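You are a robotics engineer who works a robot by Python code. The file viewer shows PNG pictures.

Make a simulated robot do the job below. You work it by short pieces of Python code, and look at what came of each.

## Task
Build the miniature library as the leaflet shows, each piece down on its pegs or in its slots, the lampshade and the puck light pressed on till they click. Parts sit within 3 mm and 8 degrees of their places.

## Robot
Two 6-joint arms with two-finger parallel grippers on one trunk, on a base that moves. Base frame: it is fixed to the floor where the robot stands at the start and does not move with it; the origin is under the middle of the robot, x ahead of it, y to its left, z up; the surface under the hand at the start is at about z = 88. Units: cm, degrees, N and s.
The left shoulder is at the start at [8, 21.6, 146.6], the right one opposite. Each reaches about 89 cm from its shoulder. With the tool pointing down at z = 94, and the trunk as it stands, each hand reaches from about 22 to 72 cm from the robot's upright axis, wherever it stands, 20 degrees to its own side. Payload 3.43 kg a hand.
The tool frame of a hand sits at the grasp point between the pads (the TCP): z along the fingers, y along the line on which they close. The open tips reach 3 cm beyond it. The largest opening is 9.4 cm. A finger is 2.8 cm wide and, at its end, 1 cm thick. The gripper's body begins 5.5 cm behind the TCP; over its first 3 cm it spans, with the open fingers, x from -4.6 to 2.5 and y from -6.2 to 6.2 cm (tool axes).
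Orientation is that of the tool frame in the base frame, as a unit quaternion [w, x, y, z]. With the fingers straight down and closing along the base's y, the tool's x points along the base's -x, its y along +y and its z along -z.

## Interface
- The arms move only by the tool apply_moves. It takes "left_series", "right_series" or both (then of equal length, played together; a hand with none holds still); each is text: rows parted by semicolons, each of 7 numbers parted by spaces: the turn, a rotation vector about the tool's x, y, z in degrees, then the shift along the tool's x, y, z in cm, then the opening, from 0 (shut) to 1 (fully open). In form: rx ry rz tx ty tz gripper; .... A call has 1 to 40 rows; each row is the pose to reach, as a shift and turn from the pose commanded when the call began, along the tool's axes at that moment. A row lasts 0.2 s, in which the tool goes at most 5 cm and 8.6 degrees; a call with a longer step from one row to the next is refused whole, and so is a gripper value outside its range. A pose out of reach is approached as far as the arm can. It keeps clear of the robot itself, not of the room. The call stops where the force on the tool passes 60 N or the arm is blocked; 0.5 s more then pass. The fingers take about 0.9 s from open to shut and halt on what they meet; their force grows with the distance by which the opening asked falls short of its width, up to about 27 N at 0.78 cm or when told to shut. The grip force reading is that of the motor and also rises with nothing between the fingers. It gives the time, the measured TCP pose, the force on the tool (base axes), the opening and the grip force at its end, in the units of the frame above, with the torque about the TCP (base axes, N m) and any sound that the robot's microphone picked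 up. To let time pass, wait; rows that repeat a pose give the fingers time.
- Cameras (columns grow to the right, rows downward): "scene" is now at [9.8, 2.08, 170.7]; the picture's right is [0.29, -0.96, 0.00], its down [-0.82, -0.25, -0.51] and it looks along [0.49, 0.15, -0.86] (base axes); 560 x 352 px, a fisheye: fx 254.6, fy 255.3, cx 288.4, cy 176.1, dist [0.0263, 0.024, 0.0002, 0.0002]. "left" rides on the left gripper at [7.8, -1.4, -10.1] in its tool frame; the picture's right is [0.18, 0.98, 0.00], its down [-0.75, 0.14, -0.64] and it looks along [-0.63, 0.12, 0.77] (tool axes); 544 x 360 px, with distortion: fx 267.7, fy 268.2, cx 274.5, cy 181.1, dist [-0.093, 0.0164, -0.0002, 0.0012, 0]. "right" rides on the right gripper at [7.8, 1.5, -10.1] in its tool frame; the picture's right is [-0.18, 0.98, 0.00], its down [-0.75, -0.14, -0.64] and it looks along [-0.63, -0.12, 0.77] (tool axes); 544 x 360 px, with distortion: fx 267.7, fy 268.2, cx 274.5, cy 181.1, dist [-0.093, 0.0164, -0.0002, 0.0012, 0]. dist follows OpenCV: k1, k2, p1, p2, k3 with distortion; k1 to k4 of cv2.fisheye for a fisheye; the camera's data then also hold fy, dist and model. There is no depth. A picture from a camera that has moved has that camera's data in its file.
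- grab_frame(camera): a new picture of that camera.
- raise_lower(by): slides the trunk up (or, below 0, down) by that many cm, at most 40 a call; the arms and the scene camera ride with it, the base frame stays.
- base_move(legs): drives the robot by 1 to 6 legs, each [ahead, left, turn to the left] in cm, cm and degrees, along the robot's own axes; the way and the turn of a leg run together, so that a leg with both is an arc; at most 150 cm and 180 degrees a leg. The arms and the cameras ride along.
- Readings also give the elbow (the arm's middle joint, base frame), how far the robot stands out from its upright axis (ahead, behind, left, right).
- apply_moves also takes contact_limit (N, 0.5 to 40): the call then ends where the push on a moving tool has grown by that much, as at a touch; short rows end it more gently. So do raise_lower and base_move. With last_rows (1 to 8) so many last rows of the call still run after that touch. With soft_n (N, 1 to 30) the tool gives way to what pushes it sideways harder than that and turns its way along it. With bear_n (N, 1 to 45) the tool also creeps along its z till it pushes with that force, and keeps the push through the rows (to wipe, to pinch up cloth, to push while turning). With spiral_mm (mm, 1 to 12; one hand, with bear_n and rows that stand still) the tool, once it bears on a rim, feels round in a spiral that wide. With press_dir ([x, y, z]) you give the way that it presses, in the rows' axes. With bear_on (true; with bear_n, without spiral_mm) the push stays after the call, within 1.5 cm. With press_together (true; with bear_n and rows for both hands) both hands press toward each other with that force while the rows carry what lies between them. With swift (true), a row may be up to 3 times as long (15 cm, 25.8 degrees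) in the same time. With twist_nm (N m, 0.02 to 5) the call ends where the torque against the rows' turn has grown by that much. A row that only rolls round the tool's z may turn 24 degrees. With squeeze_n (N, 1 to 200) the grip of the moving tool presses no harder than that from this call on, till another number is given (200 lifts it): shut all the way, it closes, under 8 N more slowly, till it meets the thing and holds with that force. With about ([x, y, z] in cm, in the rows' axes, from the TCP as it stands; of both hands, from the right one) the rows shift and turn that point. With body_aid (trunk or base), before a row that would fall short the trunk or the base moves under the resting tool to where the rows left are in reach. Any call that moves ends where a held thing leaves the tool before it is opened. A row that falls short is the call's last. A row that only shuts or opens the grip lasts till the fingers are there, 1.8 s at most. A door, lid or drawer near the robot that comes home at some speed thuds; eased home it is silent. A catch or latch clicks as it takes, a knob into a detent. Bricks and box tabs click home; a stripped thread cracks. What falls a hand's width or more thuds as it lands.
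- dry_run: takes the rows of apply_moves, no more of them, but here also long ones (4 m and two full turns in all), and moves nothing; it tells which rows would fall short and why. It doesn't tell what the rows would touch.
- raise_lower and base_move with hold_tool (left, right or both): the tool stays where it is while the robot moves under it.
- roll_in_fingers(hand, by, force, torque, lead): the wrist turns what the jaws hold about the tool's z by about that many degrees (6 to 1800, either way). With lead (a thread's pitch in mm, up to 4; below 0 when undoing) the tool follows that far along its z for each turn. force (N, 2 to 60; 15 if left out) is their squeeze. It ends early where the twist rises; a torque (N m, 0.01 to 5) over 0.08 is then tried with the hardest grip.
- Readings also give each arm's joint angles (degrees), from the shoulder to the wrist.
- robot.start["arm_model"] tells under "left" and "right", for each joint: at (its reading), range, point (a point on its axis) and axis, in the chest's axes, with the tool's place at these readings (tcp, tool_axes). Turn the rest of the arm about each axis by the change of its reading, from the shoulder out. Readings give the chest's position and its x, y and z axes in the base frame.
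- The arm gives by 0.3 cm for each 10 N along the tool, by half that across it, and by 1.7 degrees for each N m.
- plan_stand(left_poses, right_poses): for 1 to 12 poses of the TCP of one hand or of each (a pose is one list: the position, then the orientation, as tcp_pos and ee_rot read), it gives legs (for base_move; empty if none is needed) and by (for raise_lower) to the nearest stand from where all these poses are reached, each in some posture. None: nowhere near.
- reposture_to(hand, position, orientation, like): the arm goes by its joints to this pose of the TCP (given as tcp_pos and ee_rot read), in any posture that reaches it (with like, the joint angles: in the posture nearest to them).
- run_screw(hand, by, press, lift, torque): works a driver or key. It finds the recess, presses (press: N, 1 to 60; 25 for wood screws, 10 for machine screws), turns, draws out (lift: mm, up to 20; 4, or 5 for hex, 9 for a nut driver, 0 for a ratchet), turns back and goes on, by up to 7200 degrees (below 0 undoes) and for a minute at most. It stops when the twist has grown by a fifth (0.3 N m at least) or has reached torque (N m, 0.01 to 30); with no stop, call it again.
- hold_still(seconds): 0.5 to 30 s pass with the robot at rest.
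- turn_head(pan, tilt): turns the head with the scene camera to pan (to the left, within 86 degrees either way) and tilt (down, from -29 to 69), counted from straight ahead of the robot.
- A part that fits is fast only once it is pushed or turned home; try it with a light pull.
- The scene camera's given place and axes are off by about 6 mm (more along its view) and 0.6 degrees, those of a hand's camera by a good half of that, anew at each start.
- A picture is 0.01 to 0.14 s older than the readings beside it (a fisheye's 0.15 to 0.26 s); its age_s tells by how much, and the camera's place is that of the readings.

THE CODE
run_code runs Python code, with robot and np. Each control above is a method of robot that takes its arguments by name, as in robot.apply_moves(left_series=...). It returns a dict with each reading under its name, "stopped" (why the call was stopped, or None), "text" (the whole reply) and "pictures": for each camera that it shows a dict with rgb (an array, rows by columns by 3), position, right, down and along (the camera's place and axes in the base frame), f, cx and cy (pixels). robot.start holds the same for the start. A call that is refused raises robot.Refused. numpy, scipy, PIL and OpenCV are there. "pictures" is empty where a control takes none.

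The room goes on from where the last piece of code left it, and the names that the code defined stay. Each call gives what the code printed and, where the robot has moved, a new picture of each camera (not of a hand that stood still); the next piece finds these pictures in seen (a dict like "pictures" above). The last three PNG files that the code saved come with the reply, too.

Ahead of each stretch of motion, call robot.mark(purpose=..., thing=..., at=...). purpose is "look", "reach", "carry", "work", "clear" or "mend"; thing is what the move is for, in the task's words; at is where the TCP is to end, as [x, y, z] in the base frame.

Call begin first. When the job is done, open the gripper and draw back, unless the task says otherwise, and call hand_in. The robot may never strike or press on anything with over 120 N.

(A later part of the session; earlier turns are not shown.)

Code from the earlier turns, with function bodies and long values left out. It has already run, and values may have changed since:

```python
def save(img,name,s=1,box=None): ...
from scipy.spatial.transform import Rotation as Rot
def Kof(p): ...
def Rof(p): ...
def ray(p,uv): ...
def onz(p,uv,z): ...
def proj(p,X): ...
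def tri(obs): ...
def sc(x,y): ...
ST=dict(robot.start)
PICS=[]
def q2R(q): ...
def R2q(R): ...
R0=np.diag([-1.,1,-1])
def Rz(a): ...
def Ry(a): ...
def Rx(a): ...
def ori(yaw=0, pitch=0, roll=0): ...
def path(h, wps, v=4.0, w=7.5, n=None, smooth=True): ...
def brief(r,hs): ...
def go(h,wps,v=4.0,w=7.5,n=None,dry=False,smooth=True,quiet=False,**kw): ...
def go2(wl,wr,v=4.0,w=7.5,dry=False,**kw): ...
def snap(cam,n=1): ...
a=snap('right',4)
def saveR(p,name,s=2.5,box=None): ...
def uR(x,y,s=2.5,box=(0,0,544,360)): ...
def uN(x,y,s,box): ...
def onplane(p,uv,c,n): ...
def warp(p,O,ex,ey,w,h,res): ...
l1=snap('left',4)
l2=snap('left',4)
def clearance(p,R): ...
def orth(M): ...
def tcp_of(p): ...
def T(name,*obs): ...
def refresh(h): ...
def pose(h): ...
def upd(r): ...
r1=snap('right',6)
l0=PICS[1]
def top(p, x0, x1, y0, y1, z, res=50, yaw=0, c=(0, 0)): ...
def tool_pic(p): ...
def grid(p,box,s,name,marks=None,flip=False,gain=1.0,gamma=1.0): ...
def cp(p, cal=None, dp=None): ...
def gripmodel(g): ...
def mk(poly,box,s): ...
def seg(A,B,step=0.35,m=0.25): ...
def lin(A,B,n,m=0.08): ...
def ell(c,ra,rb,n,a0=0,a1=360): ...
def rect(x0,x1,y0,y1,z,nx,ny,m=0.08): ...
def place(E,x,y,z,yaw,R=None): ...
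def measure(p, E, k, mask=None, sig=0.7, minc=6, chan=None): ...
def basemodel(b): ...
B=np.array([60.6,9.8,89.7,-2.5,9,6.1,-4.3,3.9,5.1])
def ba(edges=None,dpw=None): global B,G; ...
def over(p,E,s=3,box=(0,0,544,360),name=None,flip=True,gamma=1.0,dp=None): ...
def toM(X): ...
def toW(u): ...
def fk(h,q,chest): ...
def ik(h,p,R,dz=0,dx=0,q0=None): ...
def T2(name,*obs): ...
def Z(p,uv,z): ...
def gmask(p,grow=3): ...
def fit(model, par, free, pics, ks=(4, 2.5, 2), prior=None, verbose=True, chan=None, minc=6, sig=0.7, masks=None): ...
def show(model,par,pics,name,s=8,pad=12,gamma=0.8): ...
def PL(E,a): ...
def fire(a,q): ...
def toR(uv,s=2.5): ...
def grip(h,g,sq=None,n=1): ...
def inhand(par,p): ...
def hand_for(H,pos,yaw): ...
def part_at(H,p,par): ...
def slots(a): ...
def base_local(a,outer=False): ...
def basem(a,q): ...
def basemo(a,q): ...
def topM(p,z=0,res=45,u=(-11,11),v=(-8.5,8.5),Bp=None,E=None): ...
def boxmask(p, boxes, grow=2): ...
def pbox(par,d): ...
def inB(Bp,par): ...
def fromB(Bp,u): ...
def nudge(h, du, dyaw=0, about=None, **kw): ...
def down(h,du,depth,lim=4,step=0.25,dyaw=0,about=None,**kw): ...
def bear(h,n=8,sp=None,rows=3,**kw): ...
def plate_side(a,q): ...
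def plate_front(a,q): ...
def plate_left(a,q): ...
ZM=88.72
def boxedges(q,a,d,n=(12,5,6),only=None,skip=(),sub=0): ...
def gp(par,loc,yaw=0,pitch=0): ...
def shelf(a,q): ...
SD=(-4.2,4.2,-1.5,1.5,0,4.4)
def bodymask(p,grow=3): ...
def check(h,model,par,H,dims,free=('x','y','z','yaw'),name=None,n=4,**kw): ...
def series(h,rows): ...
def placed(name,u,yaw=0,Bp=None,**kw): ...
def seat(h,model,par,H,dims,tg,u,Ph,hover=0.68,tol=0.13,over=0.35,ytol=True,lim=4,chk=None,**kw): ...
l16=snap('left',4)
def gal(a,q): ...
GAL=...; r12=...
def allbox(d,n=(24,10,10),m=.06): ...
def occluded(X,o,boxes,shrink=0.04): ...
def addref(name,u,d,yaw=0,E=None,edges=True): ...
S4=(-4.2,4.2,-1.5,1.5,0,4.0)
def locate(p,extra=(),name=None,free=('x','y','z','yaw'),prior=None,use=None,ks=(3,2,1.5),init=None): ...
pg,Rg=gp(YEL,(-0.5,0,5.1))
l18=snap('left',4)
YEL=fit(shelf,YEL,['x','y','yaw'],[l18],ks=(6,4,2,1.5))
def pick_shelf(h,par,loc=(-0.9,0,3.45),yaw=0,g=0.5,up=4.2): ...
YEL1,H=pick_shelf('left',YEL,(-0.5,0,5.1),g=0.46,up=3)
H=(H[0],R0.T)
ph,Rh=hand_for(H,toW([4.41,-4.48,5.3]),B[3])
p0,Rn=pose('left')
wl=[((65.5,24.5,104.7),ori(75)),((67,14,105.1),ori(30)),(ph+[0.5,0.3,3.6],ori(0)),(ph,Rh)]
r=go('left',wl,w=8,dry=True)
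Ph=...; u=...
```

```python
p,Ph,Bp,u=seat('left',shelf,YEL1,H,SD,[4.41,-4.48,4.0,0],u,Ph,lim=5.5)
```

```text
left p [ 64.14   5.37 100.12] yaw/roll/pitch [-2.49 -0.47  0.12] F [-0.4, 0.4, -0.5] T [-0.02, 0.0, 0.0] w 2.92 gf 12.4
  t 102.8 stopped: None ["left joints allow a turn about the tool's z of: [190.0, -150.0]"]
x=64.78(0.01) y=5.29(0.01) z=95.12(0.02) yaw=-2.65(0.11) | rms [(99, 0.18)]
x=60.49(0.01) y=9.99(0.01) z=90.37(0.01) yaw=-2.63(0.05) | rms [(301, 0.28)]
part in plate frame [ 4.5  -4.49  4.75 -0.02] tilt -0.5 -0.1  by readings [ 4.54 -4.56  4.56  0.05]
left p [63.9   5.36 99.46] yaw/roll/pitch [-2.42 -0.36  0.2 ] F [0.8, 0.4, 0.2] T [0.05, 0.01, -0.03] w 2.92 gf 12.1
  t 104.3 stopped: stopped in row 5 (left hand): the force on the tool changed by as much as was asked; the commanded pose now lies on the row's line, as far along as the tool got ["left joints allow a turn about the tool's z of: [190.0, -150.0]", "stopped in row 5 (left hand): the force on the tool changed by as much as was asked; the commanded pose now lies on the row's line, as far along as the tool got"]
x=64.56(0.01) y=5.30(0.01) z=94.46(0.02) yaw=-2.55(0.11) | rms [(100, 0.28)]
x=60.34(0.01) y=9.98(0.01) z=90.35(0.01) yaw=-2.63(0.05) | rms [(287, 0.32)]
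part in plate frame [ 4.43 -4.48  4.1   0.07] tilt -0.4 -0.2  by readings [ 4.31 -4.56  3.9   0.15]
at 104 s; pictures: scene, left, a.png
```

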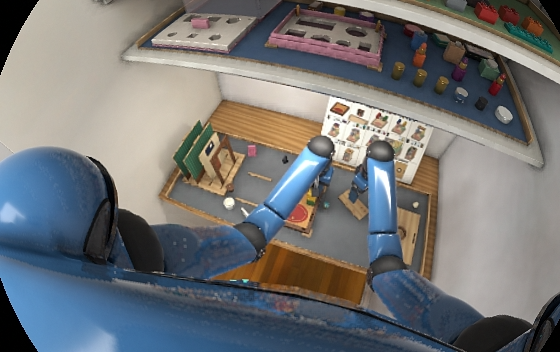

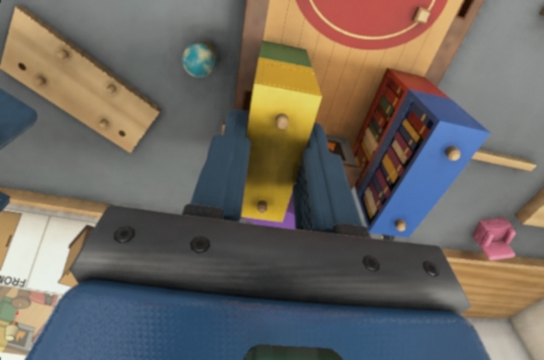

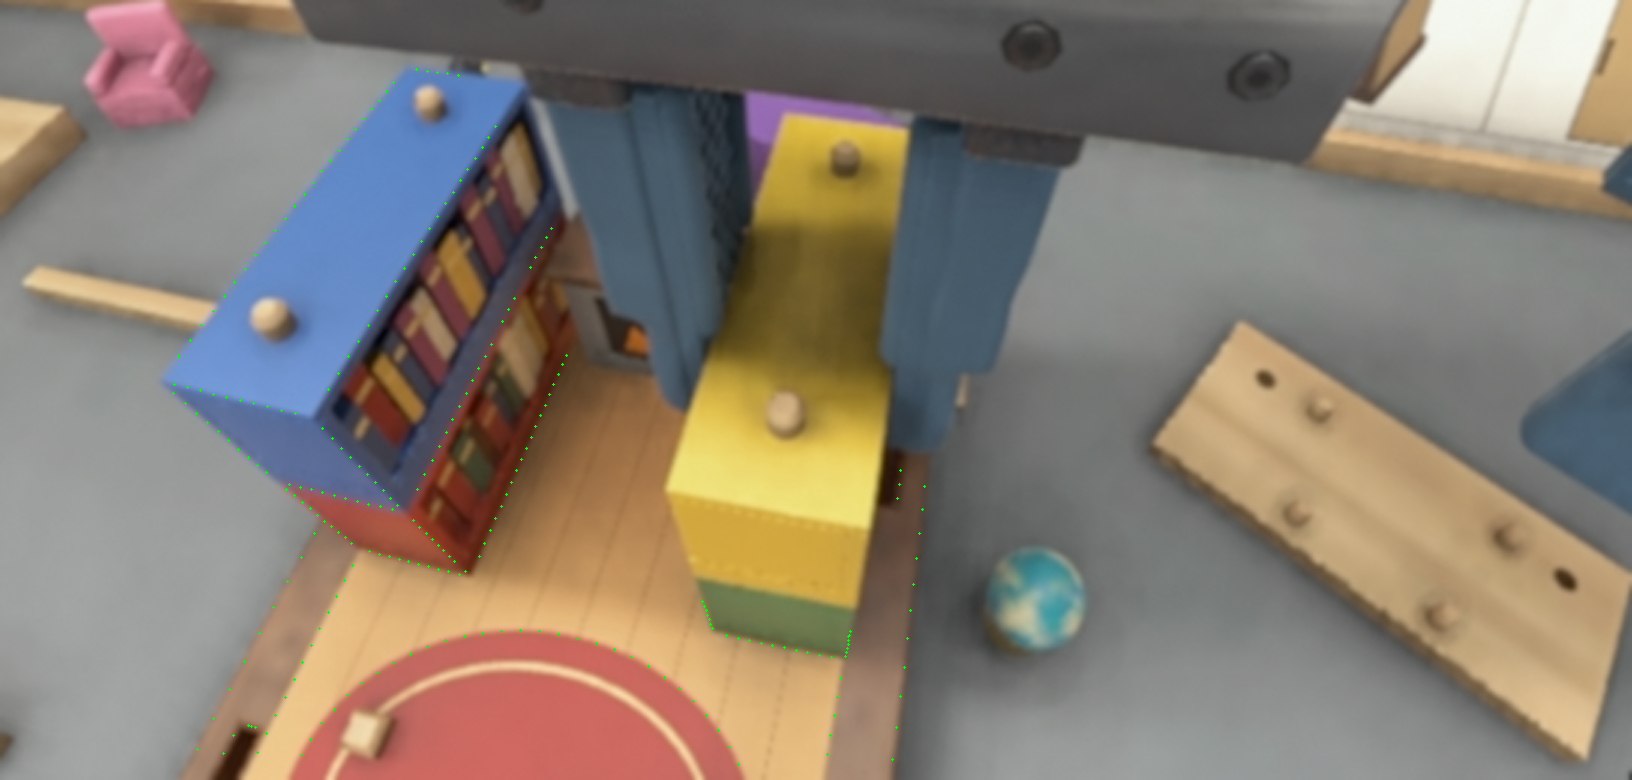

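```python
addref('yel',[4.41,-4.48,4.0],S4)
l19=[q for q in PICS if q['cam']=='left' and abs(q['w']-2.93)<0.1][0]
grid(l18,(365,70,515,190),8,'a.png',gamma=1.3);grid(l19,(380,100,544,230),8,'b.png',gamma=1.3)
q=cp(r12);im=top(q,-5,2.5,-7,7,ZM+0.6,90,GAL['yaw'],(GAL['x'],GAL['y']));save(im,'c.png')
```

```text
at 104 s; pictures: a.png, b.png, c.png
```

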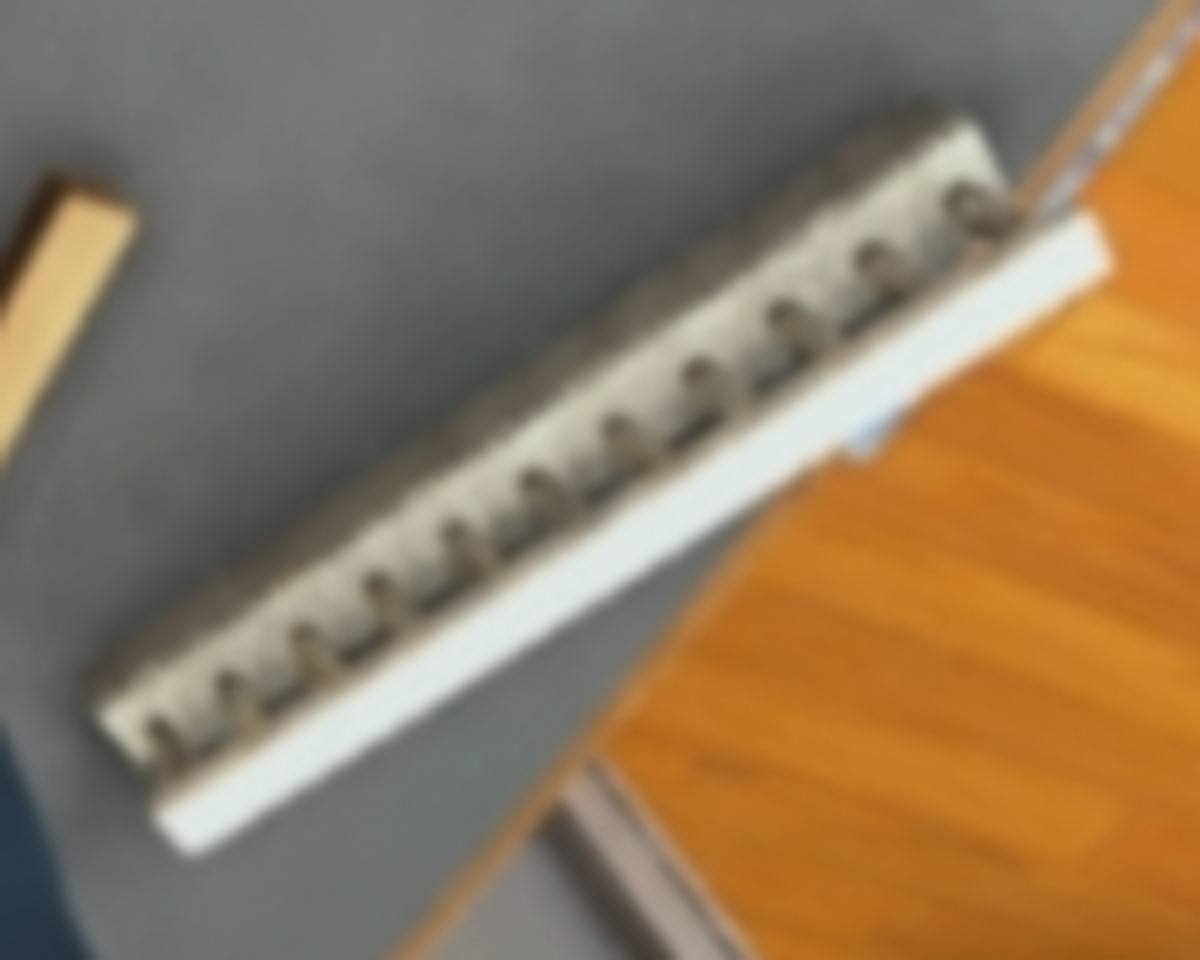

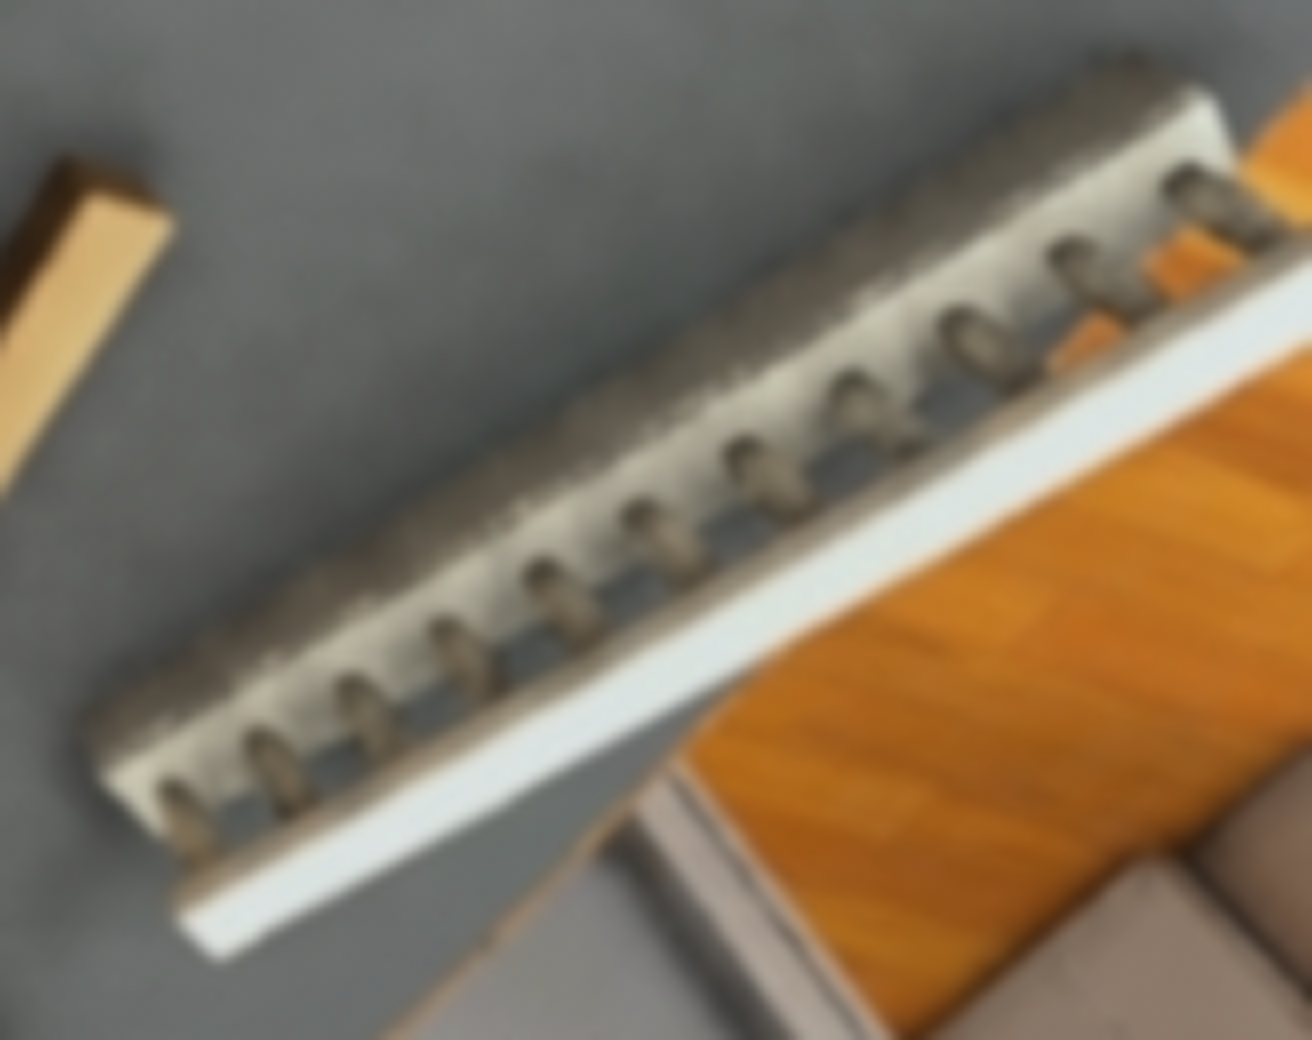

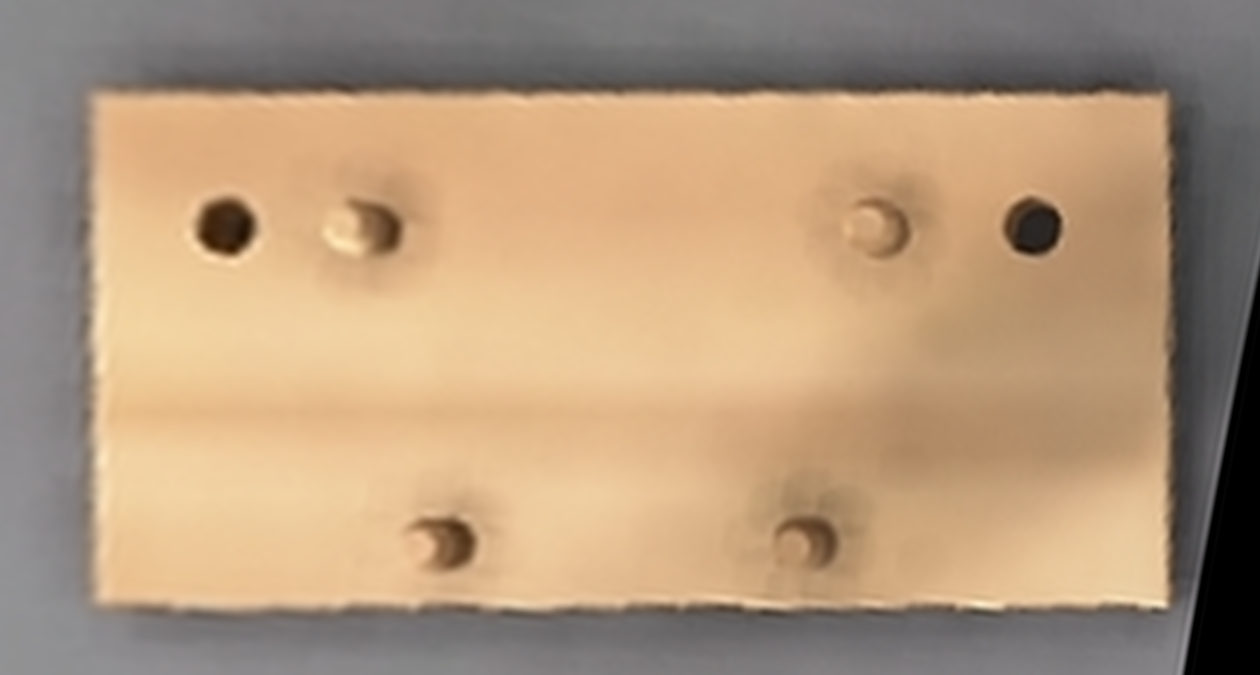

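```python
b18=(365,70);b19=(380,100)
e1=T2('rail top end A',(l18,uN(1100,241,8,b18)),(l0,uN(235,203,2.5,(0,0))))
e2=T2('rail top end B',(l18,uN(175,838,8,b18)),(l0,uN(518,383,2.5,(0,0))),(l19,uN(198,937,8,b19)),(l1,uR(703,713)))
print(np.linalg.norm(e1-e2),np.degrees(np.arctan2(*(e2-e1)[1::-1])))
def rail(a,q):
    return PL(np.vstack([rect(-a['l'],a['l'],-a['w'],a['w'],a['h'],30,3,.06)]+[lin((-a['l'],s*a['bw'],a['bh']),(a['l'],s*a['bw'],a['bh']),20) for s in a.get('sides',())]),a)
c=(e1+e2)/2
RAIL=dict(x=c[0],y=c[1],z=ZM,yaw=np.degrees(np.arctan2(*(e2-e1)[1::-1])),l=5.6,w=.35,h=c[2]-ZM,bw=.65,bh=.9,tag='rail')
RAIL=fit(rail,RAIL,['x','y','yaw','l','w','h'],[l0,l18,l19,l1],ks=(3,2,1.5));show(rail,RAIL,[l0,l18,l19],'a.png',6)
print('base edge',[ (z,(Z(l18,uN(970,122,8,b18),z)-[RAIL['x'],RAIL['y'],ZM])@Rz(RAIL['yaw']),(Z(l0,uN(275,163,2.5,(0,0)),z)-[RAIL['x'],RAIL['y'],ZM])@Rz(RAIL['yaw'])) for z in (89.4,89.6,89.8)])
print([Z(a,uR(*u_),92.5) for u_ in [(210,537),(343,558),(313,610),(167,581)]])
PUR=dict(x=75.3,y=6.6,z=ZM,yaw=62,l=4.2,w=1.5,h=3.8,tag='pur')
PUR=fit(shelf,PUR,['x','y','yaw','l','w','h'],[a,l2,l16,r1],ks=(5,3,2,1.5));show(shelf,PUR,[a,l2,l16,r1],'b.png',6)
```

```text
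rail top end A [46.65 20.51 91.33] [1.2, 1.1]
rail top end B [51.69 28.97 91.28] [1.5, 1.9, 1.6, 1.2]
9.856232420974678 59.228776716264754
x=52.99(3.39) y=31.20(5.77) yaw=59.47(0.16) l=8.26(6.69) w=0.43(0.01) h=2.65(0.01) | rms [(25, 0.67), (22, 0.13), 0, (35, 0.37)]
base edge [(89.4, array([-12.61,  -0.37,   0.68]), array([-12.36,   0.77,   0.68])), (89.6, array([-12.54,  -0.53,   0.88]), array([-12.3 ,   0.9 ,   0.88])), (89.8, array([-12.47,  -0.7 ,   1.08]), array([-12.25,   1.02,   1.08]))]
[array([78.16, 10.04, 92.5 ]), array([75.15,  2.51, 92.5 ]), array([72.12,  3.27, 92.5 ]), array([75.38, 11.21, 92.5 ])]
x=75.00(0.01) y=6.55(0.01) yaw=67.59(0.10) l=4.22(0.01) w=1.51(0.00) h=3.99(0.01) | rms [(142, 0.12), (136, 0.2), (21, 0.35), (97, 0.15)]
at 104 s; pictures: a.png, b.png
```

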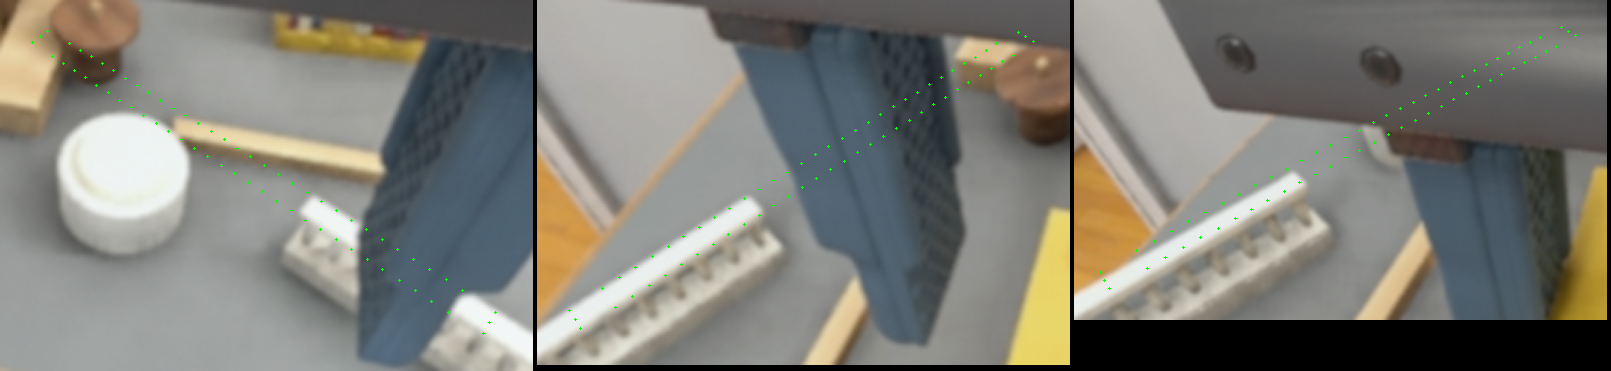

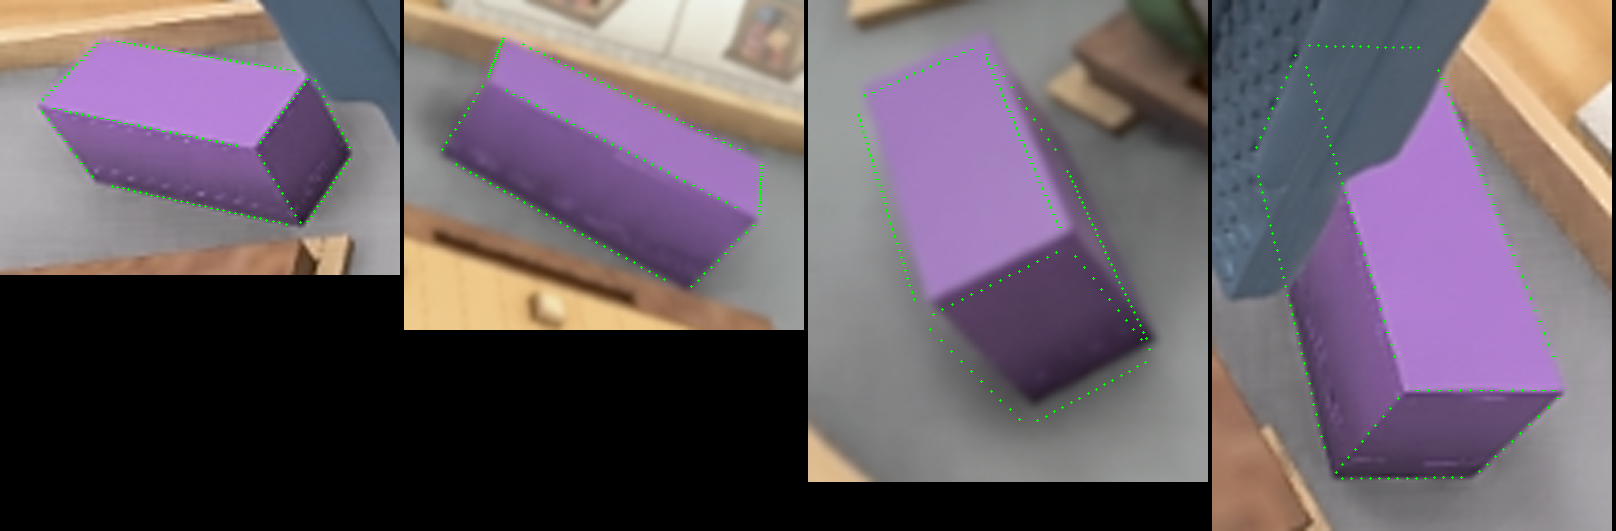

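```python
RAIL=fit(rail,dict(RAIL,x=c[0],y=c[1],l=4.95,w=.4,h=2.6),['x','y','yaw','l','w','h'],[l0,l18,l1],ks=(2.5,2,1.5),prior={'l':.1,'x':.2,'y':.2})
r13=snap('right',4);GAL=fit(gal,GAL,['x','y','yaw'],[r13],ks=(4,2,1.5))
robot.mark(purpose='clear',thing='yellow bookcase',at=list(pose('left')[0]+[0,0,3]))
grip('left',0.46)
p0,Rn=pose('left');pg,Rg=gp(RAIL,(0,0,3.2));pgG,RgG=gp(GAL,(-1.37,0,3.05),90)
wl=[(p0+[0,0,3.3],Rn,0.46),((56.5,11,101.5),ori(20),0.4),(pg+[0,0,5],Rg,0.35)]
wr=[(pgG+[0,0,1.6],RgG,0.76)]
r=go2(wl,wr,dry=True)
if 'every row' in r['text']:
    robot.mark(purpose='reach',thing='gallery board',at=list(pgG))
    go2(wl,wr)
    l20=snap('left',4);r14=snap('right',4)
    GAL=fit(gal,GAL,['x','y','yaw'],[r14],ks=(4,2,1.5));show(gal,GAL,[r14],'a.png',4,pad=30);saveR(l20,'b.png')
```

```text
x=49.20(0.01) y=24.75(0.02) yaw=59.67(0.12) l=4.95(0.02) w=0.43(0.01) h=2.65(0.01) | rms [(37, 0.39), (63, 0.27), (58, 0.33)]
x=67.29(0.01) y=-11.06(0.01) yaw=-36.18(0.13) | rms [(105, 0.4)]
left p [64.04  5.43 99.51] yaw/roll/pitch [-2.79 -0.18  0.13] F [-0.4, -0.8, -0.1] T [0.01, 0.04, -0.02] w 4.33 gf 0.1
  t 105.1 stopped: None ["left joints allow a turn about the tool's z of: [190.0, -150.0]"]
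12 every row is in reach
left p [49.   24.62 96.86] yaw/roll/pitch [59.59  0.29  0.03] F [1.1, -0.3, -0.1] T [0.04, 0.01, 0.01] w 3.34 gf 0.1
right p [ 66.07 -10.41  93.46] yaw/roll/pitch [53.64  0.03 -0.11] F [-0.4, -0.7, -0.3] T [0.01, -0.02, -0.01] w 7.19 gf 0.0
  t 108.1 stopped: None ["left joints allow a turn about the tool's z of: [220.0, -110.0]", "right joints allow a turn about the tool's z of: [210.0, -130.0]"]
x=67.16(0.01) y=-11.00(0.01) yaw=-36.20(0.08) | rms [(108, 0.39)]
at 108 s; pictures: scene, right, left, a.png, b.png
```

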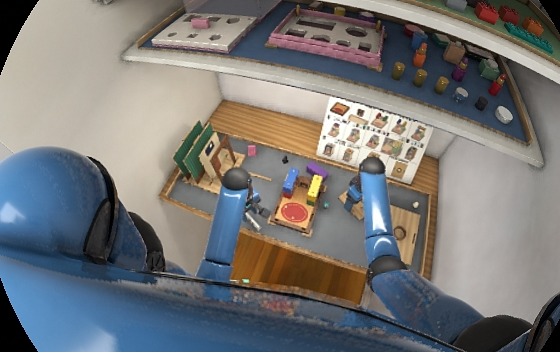

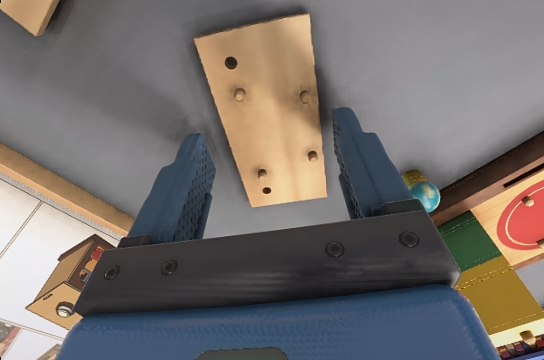

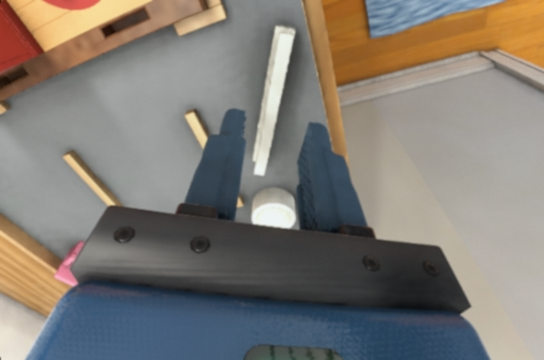

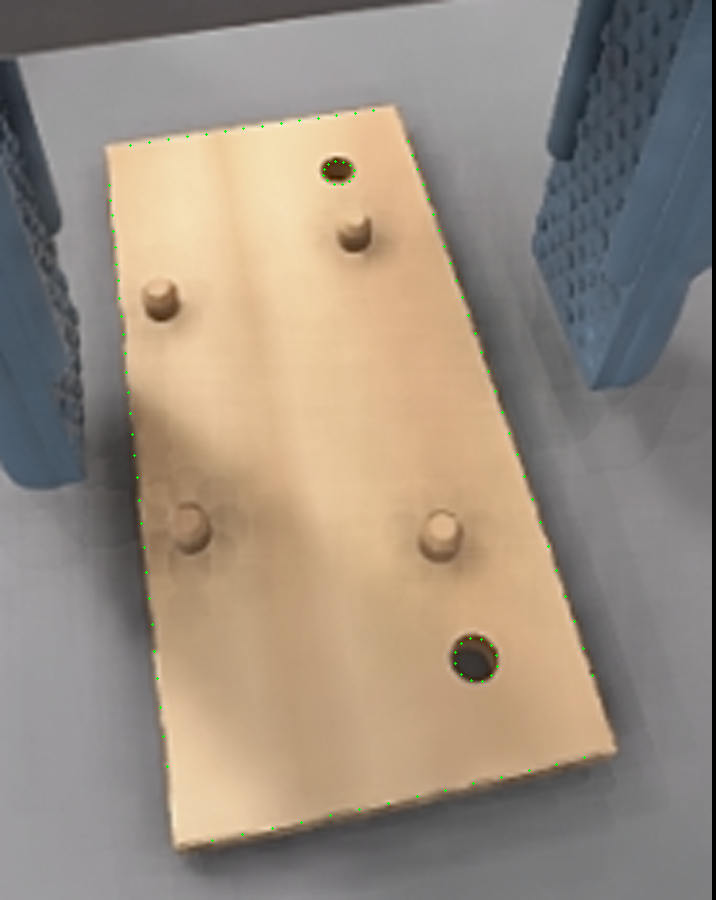

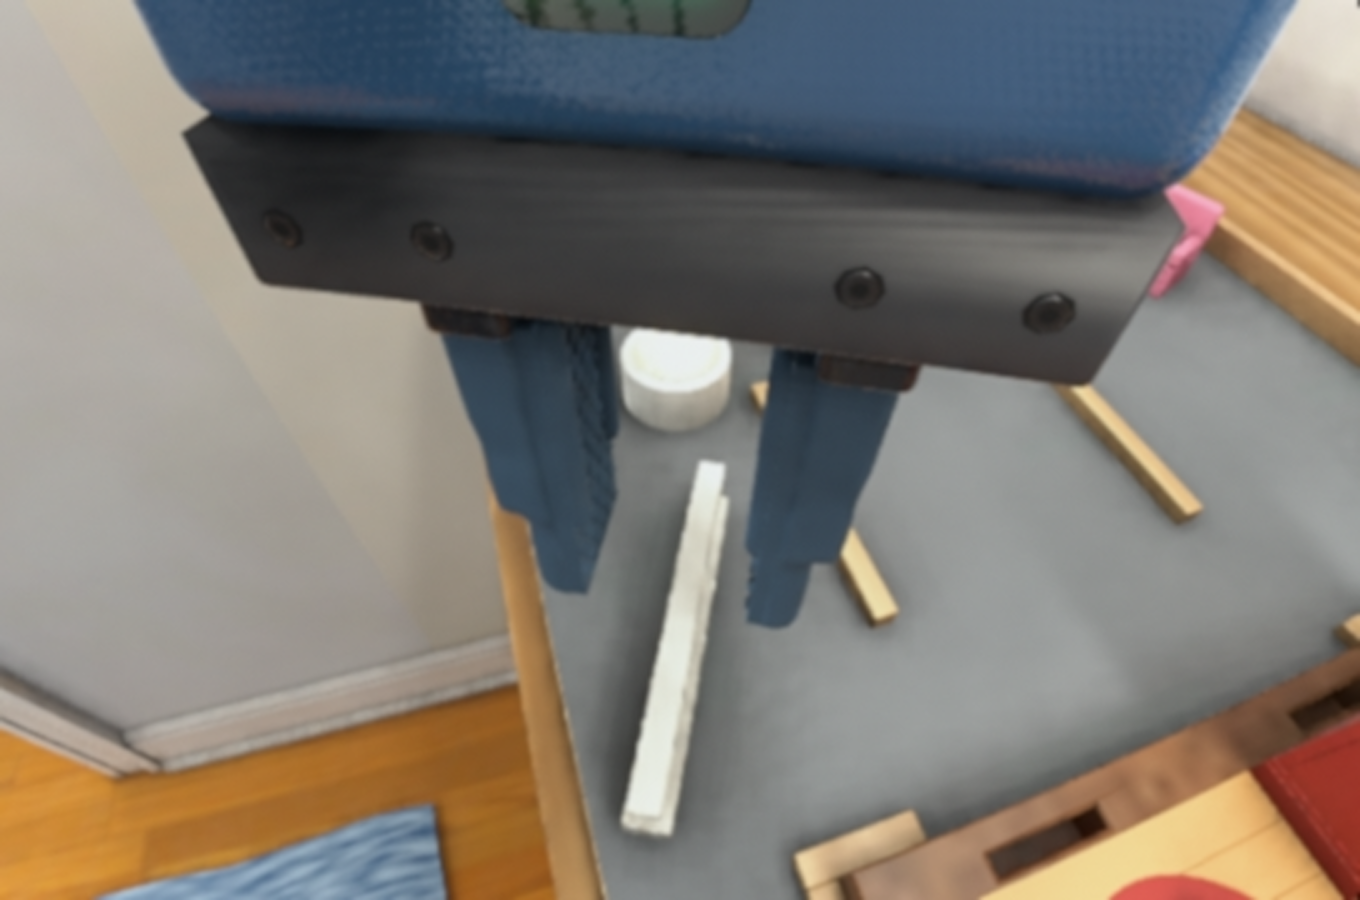

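```python
pgG,RgG=gp(GAL,(-1.37,0,2.7),90)
go('right',[(pgG+[0,0,1.0],RgG,0.74),(pgG,RgG,0.74)],v=0.35,smooth=False,contact_limit=3)
print(pose('right')[0])
```

```text
right p [ 66.11 -10.14  91.9 ] yaw/roll/pitch [53.69  0.1  -0.09] F [-0.2, -0.3, 1.2] T [-0.01, 0.0, 0.0] w 6.98 gf 0.0
  t 109.9 stopped: stopped in row 6 (right hand): the force on the tool changed by as much as was asked; the commanded pose now lies on the row's line, as far along as the tool got ["right joints allow a turn about the tool's z of: [210.0, -130.0]", "stopped in row 6 (right hand): the force on the tool changed by as much as was asked; the commanded pose now lies on the row's line, as far along as the tool got"]
[ 66.11 -10.14  91.9 ]
at 110 s; pictures: scene, right
```

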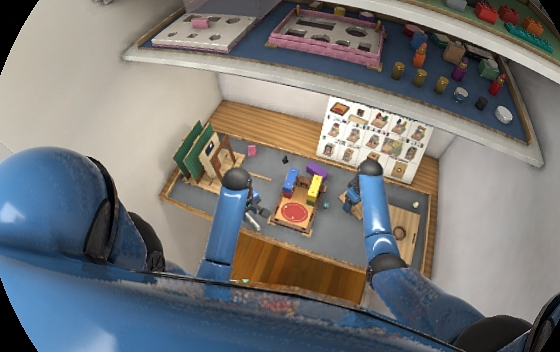

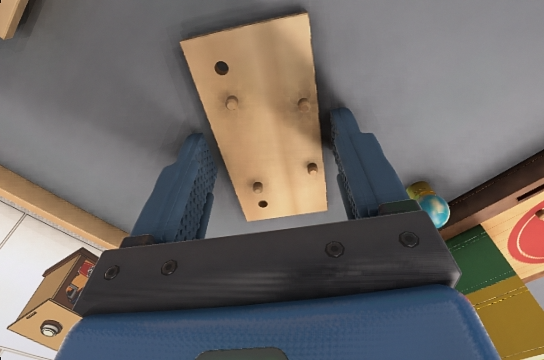

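```python
grip('right',0,14)
r15=snap('right',4);GAL1=fit(gal,GAL,['x','y','z','yaw'],[r15],ks=(5,3,1.5));H=inhand(GAL1,r15);print(H[0],Rot.from_matrix(R0.T@H[1]).as_euler('ZYX',degrees=True))
ph,Rh=hand_for(H,toW([7.22,0,9.3]),B[3]);p0,Rn=pose('right')
robot.mark(purpose='carry',thing='gallery board',at=list(ph))
go('right',[(p0+[0,0,4],Rn)],v=2.5)
r16=snap('right',4);GAL1=fit(gal,part_at(H,r16,GAL1),['x','y','z','yaw','rx','ry'],[r16],ks=(4,2,1.5));H=inhand(GAL1,r16);print(H[0],Rot.from_matrix(R0.T@H[1]).as_euler('ZYX',degrees=True))
show(gal,GAL1,[r16],'a.png',4,pad=30)
```

```text
right p [ 66.09 -10.16  91.87] yaw/roll/pitch [53.91  0.01 -0.05] F [-0.3, -0.1, 1.2] T [0.05, -0.01, 0.0] w 5.61 gf 13.5
  t 111.3 stopped: None ["right joints allow a turn about the tool's z of: [210.0, -130.0]"]
x=67.16(0.01) y=-11.13(0.01) z=88.82(0.01) yaw=-36.14(0.09) | rms [(83, 0.33)]
[ 0.15 -1.44  3.06] [-90.05  -0.01   0.05]
right p [ 66.02 -10.16  95.9 ] yaw/roll/pitch [53.94  0.11 -0.07] F [-0.9, 0.1, -0.5] T [0.01, 0.03, -0.03] w 5.61 gf 13.0
  t 112.3 stopped: None ["right joints allow a turn about the tool's z of: [210.0, -130.0]"]
x=67.06(0.01) y=-11.17(0.01) z=92.84(0.02) yaw=-35.94(0.09) rx=0.75(0.18) ry=-0.13(0.46) | rms [(75, 0.2)]
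[ 0.2  -1.44  3.05] [-89.88  -0.24   0.81]
at 112 s; pictures: scene, right, a.png
```

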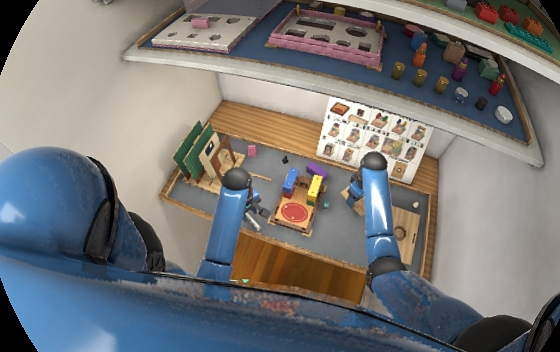

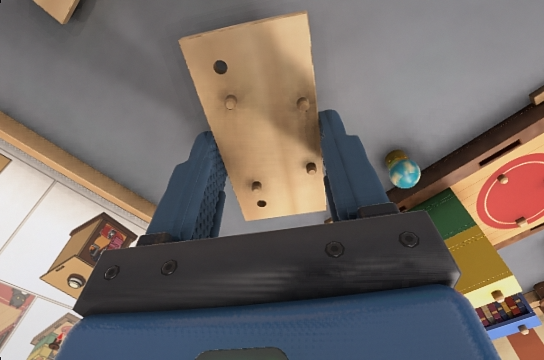

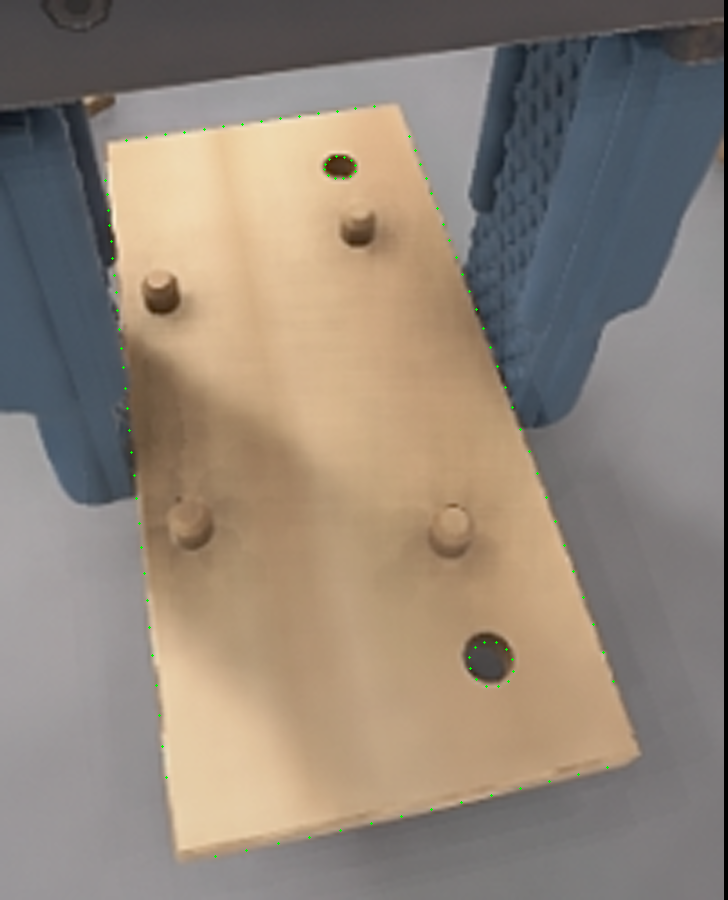

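```python
H=(np.array([0.15,-1.44,3.06]),R0.T@Rz(-90))
def gal(a,q):
    x0,x1,l,h=a['x0'],a['x1'],a['l'],a['h']
    E=[lin((x0,-l,h),(x0,l,h),28),lin((x1,-l,h),(x1,l,h),28),lin((x0,l,h),(x1,l,h),14),lin((x0,-l,a.get('nz',h)),(x1,-l,a.get('nz',h)),14)]+[ell((0,s*a['hv'],h),a['hr'],a['hr'],12) for s in(-1,1)]
    return PL(np.vstack(E),a)
GAL1.update(nz=0.0,rx=0,ry=0)
GD=(-4.25,1.5,-6,6,0,0.6)
ph,Rh=hand_for(H,toW([7.22,0,9.2]),B[3]);print(ph)
wr=[((66,-7.5,103.3),ori(62)),((66.2,4,103.7),ori(82)),(ph,Rh)]
r=go('right',wr,dry=True)
if 'every row' in r['text']:
    go('right',wr,v=3.5)
    p,Ph,Bp,u=check('right',gal,GAL1,H,GD,name='b.png');show(gal,Ph,[p],'c.png',5,pad=30);print(inhand(Ph,p)[0])
```

```text
[ 66.24   9.93 102.82]
8 every row is in reach
right p [ 66.33   9.95 102.56] yaw/roll/pitch [87.41  0.06 -0.17] F [0.1, 0.6, -0.6] T [-0.03, 0.02, 0.0] w 5.61 gf 13.1
  t 114.5 stopped: None ["right joints allow a turn about the tool's z of: [220.0, -110.0]"]
x=67.79(0.01) y=9.82(0.01) z=99.41(0.01) yaw=-2.72(0.08) | rms [(102, 0.28)]
x=60.26(0.01) y=10.19(0.01) z=90.37(0.02) yaw=-2.71(0.06) | rms [(217, 0.3)]
part in plate frame [ 7.54 -0.02  9.04 -0.01] tilt -0.2 0.1  by readings [ 7.33  0.11  8.86 -0.02]
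[ 0.05 -1.47  3.14]
at 115 s; pictures: scene, right, b.png, c.png
```

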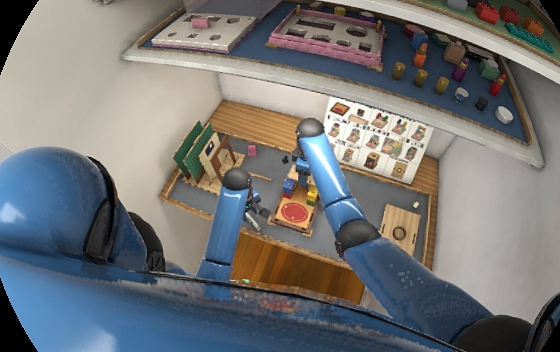

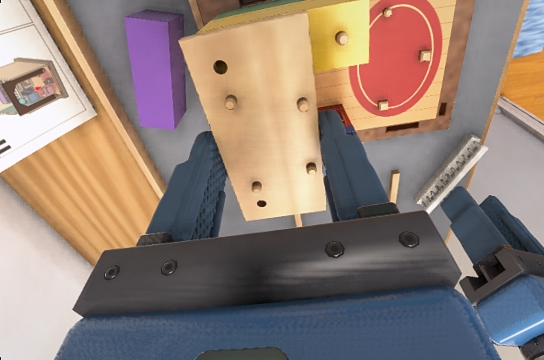

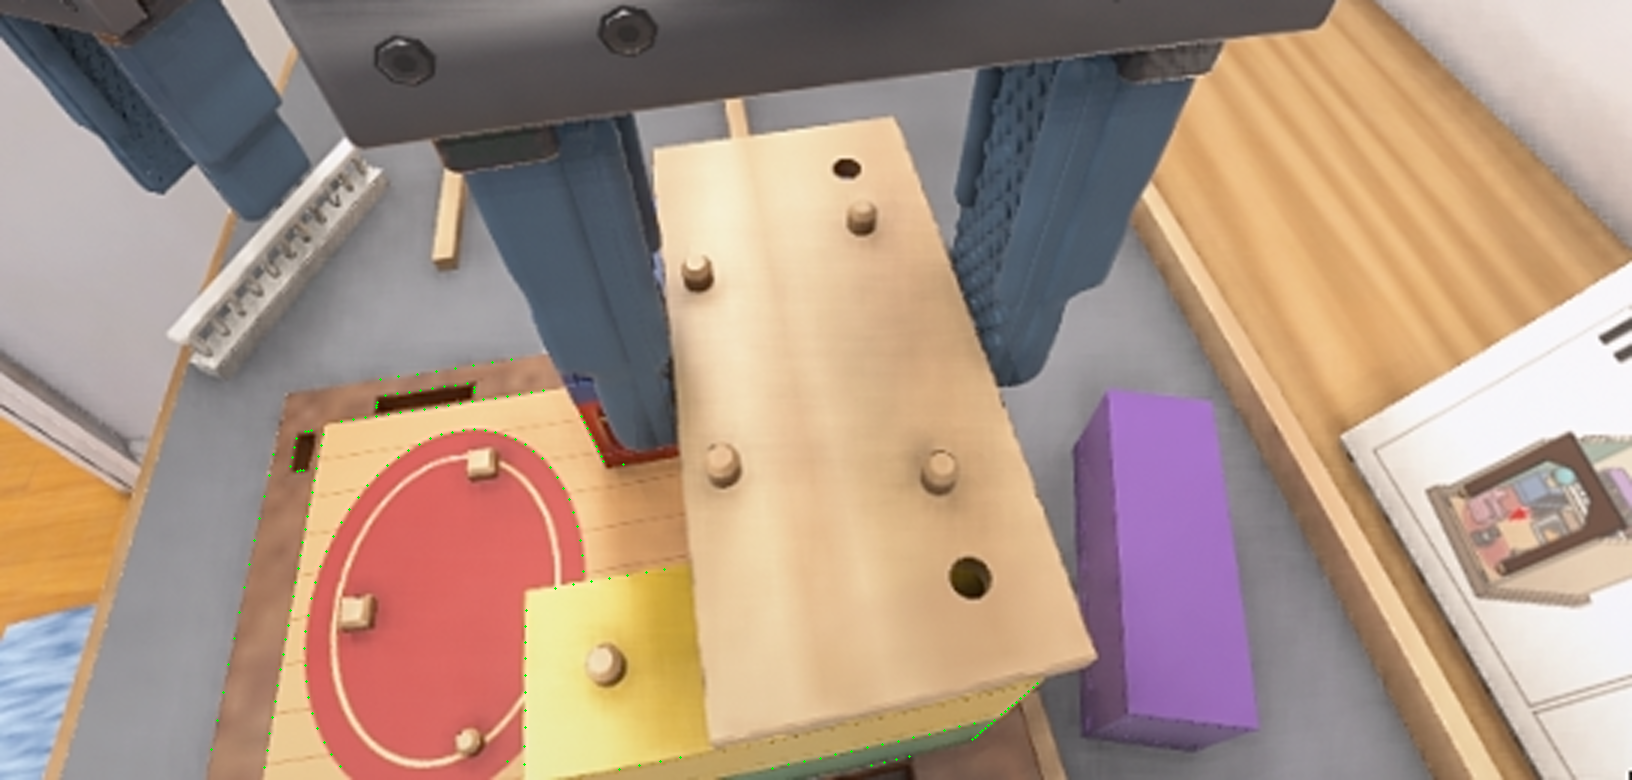

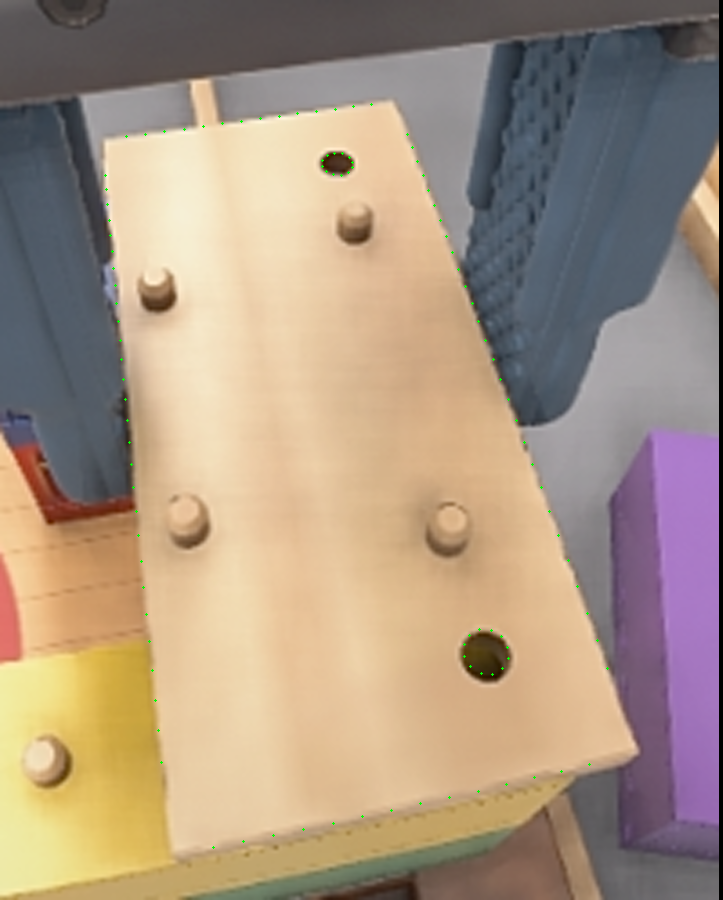

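```python
Bq=locate(p,[pbox(Ph,GD)],use=('yel',),free=('x','y','z'),init=Bp,name='a.png');print(inB(Bq,Ph))
Bq=locate(p,[pbox(Ph,GD)],free=('x','y','z','yaw','rx','ry'),init=Bp,prior={'rx':.5,'ry':.5})
Rq=Rz(Bq['yaw'])@Ry(Bq['ry'])@Rx(Bq['rx']) if 'rx' in Bq else None
```

```text
x=60.28(0.01) y=10.18(0.01) z=90.51(0.03) | rms [(42, 0.15)]
[ 7.52 -0.01  8.9  -0.01]
Traceback (most recent call last):
  File "code74", line 3, in <module>
    Bq=locate(p,[pbox(Ph,GD)],free=('x','y','z','yaw','rx','ry'),init=Bp,prior={'rx':.5,'ry':.5})
  File "code60", line 31, in locate
    Bp=fit(model,B0,list(free),[p],ks=ks,masks=[m],prior=prior or {'x':.3,'y':.3,'z':.15,'yaw':.5})
  File "code25", line 24, in fit
    s=least_squares(res,[par[f] for f in free],loss='cauchy',f_scale=0.6);par.update(dict(zip(free,map(float,s.x))))
                         ~~~^^^
KeyError: 'rx'
at 115 s; pictures: a.png
```

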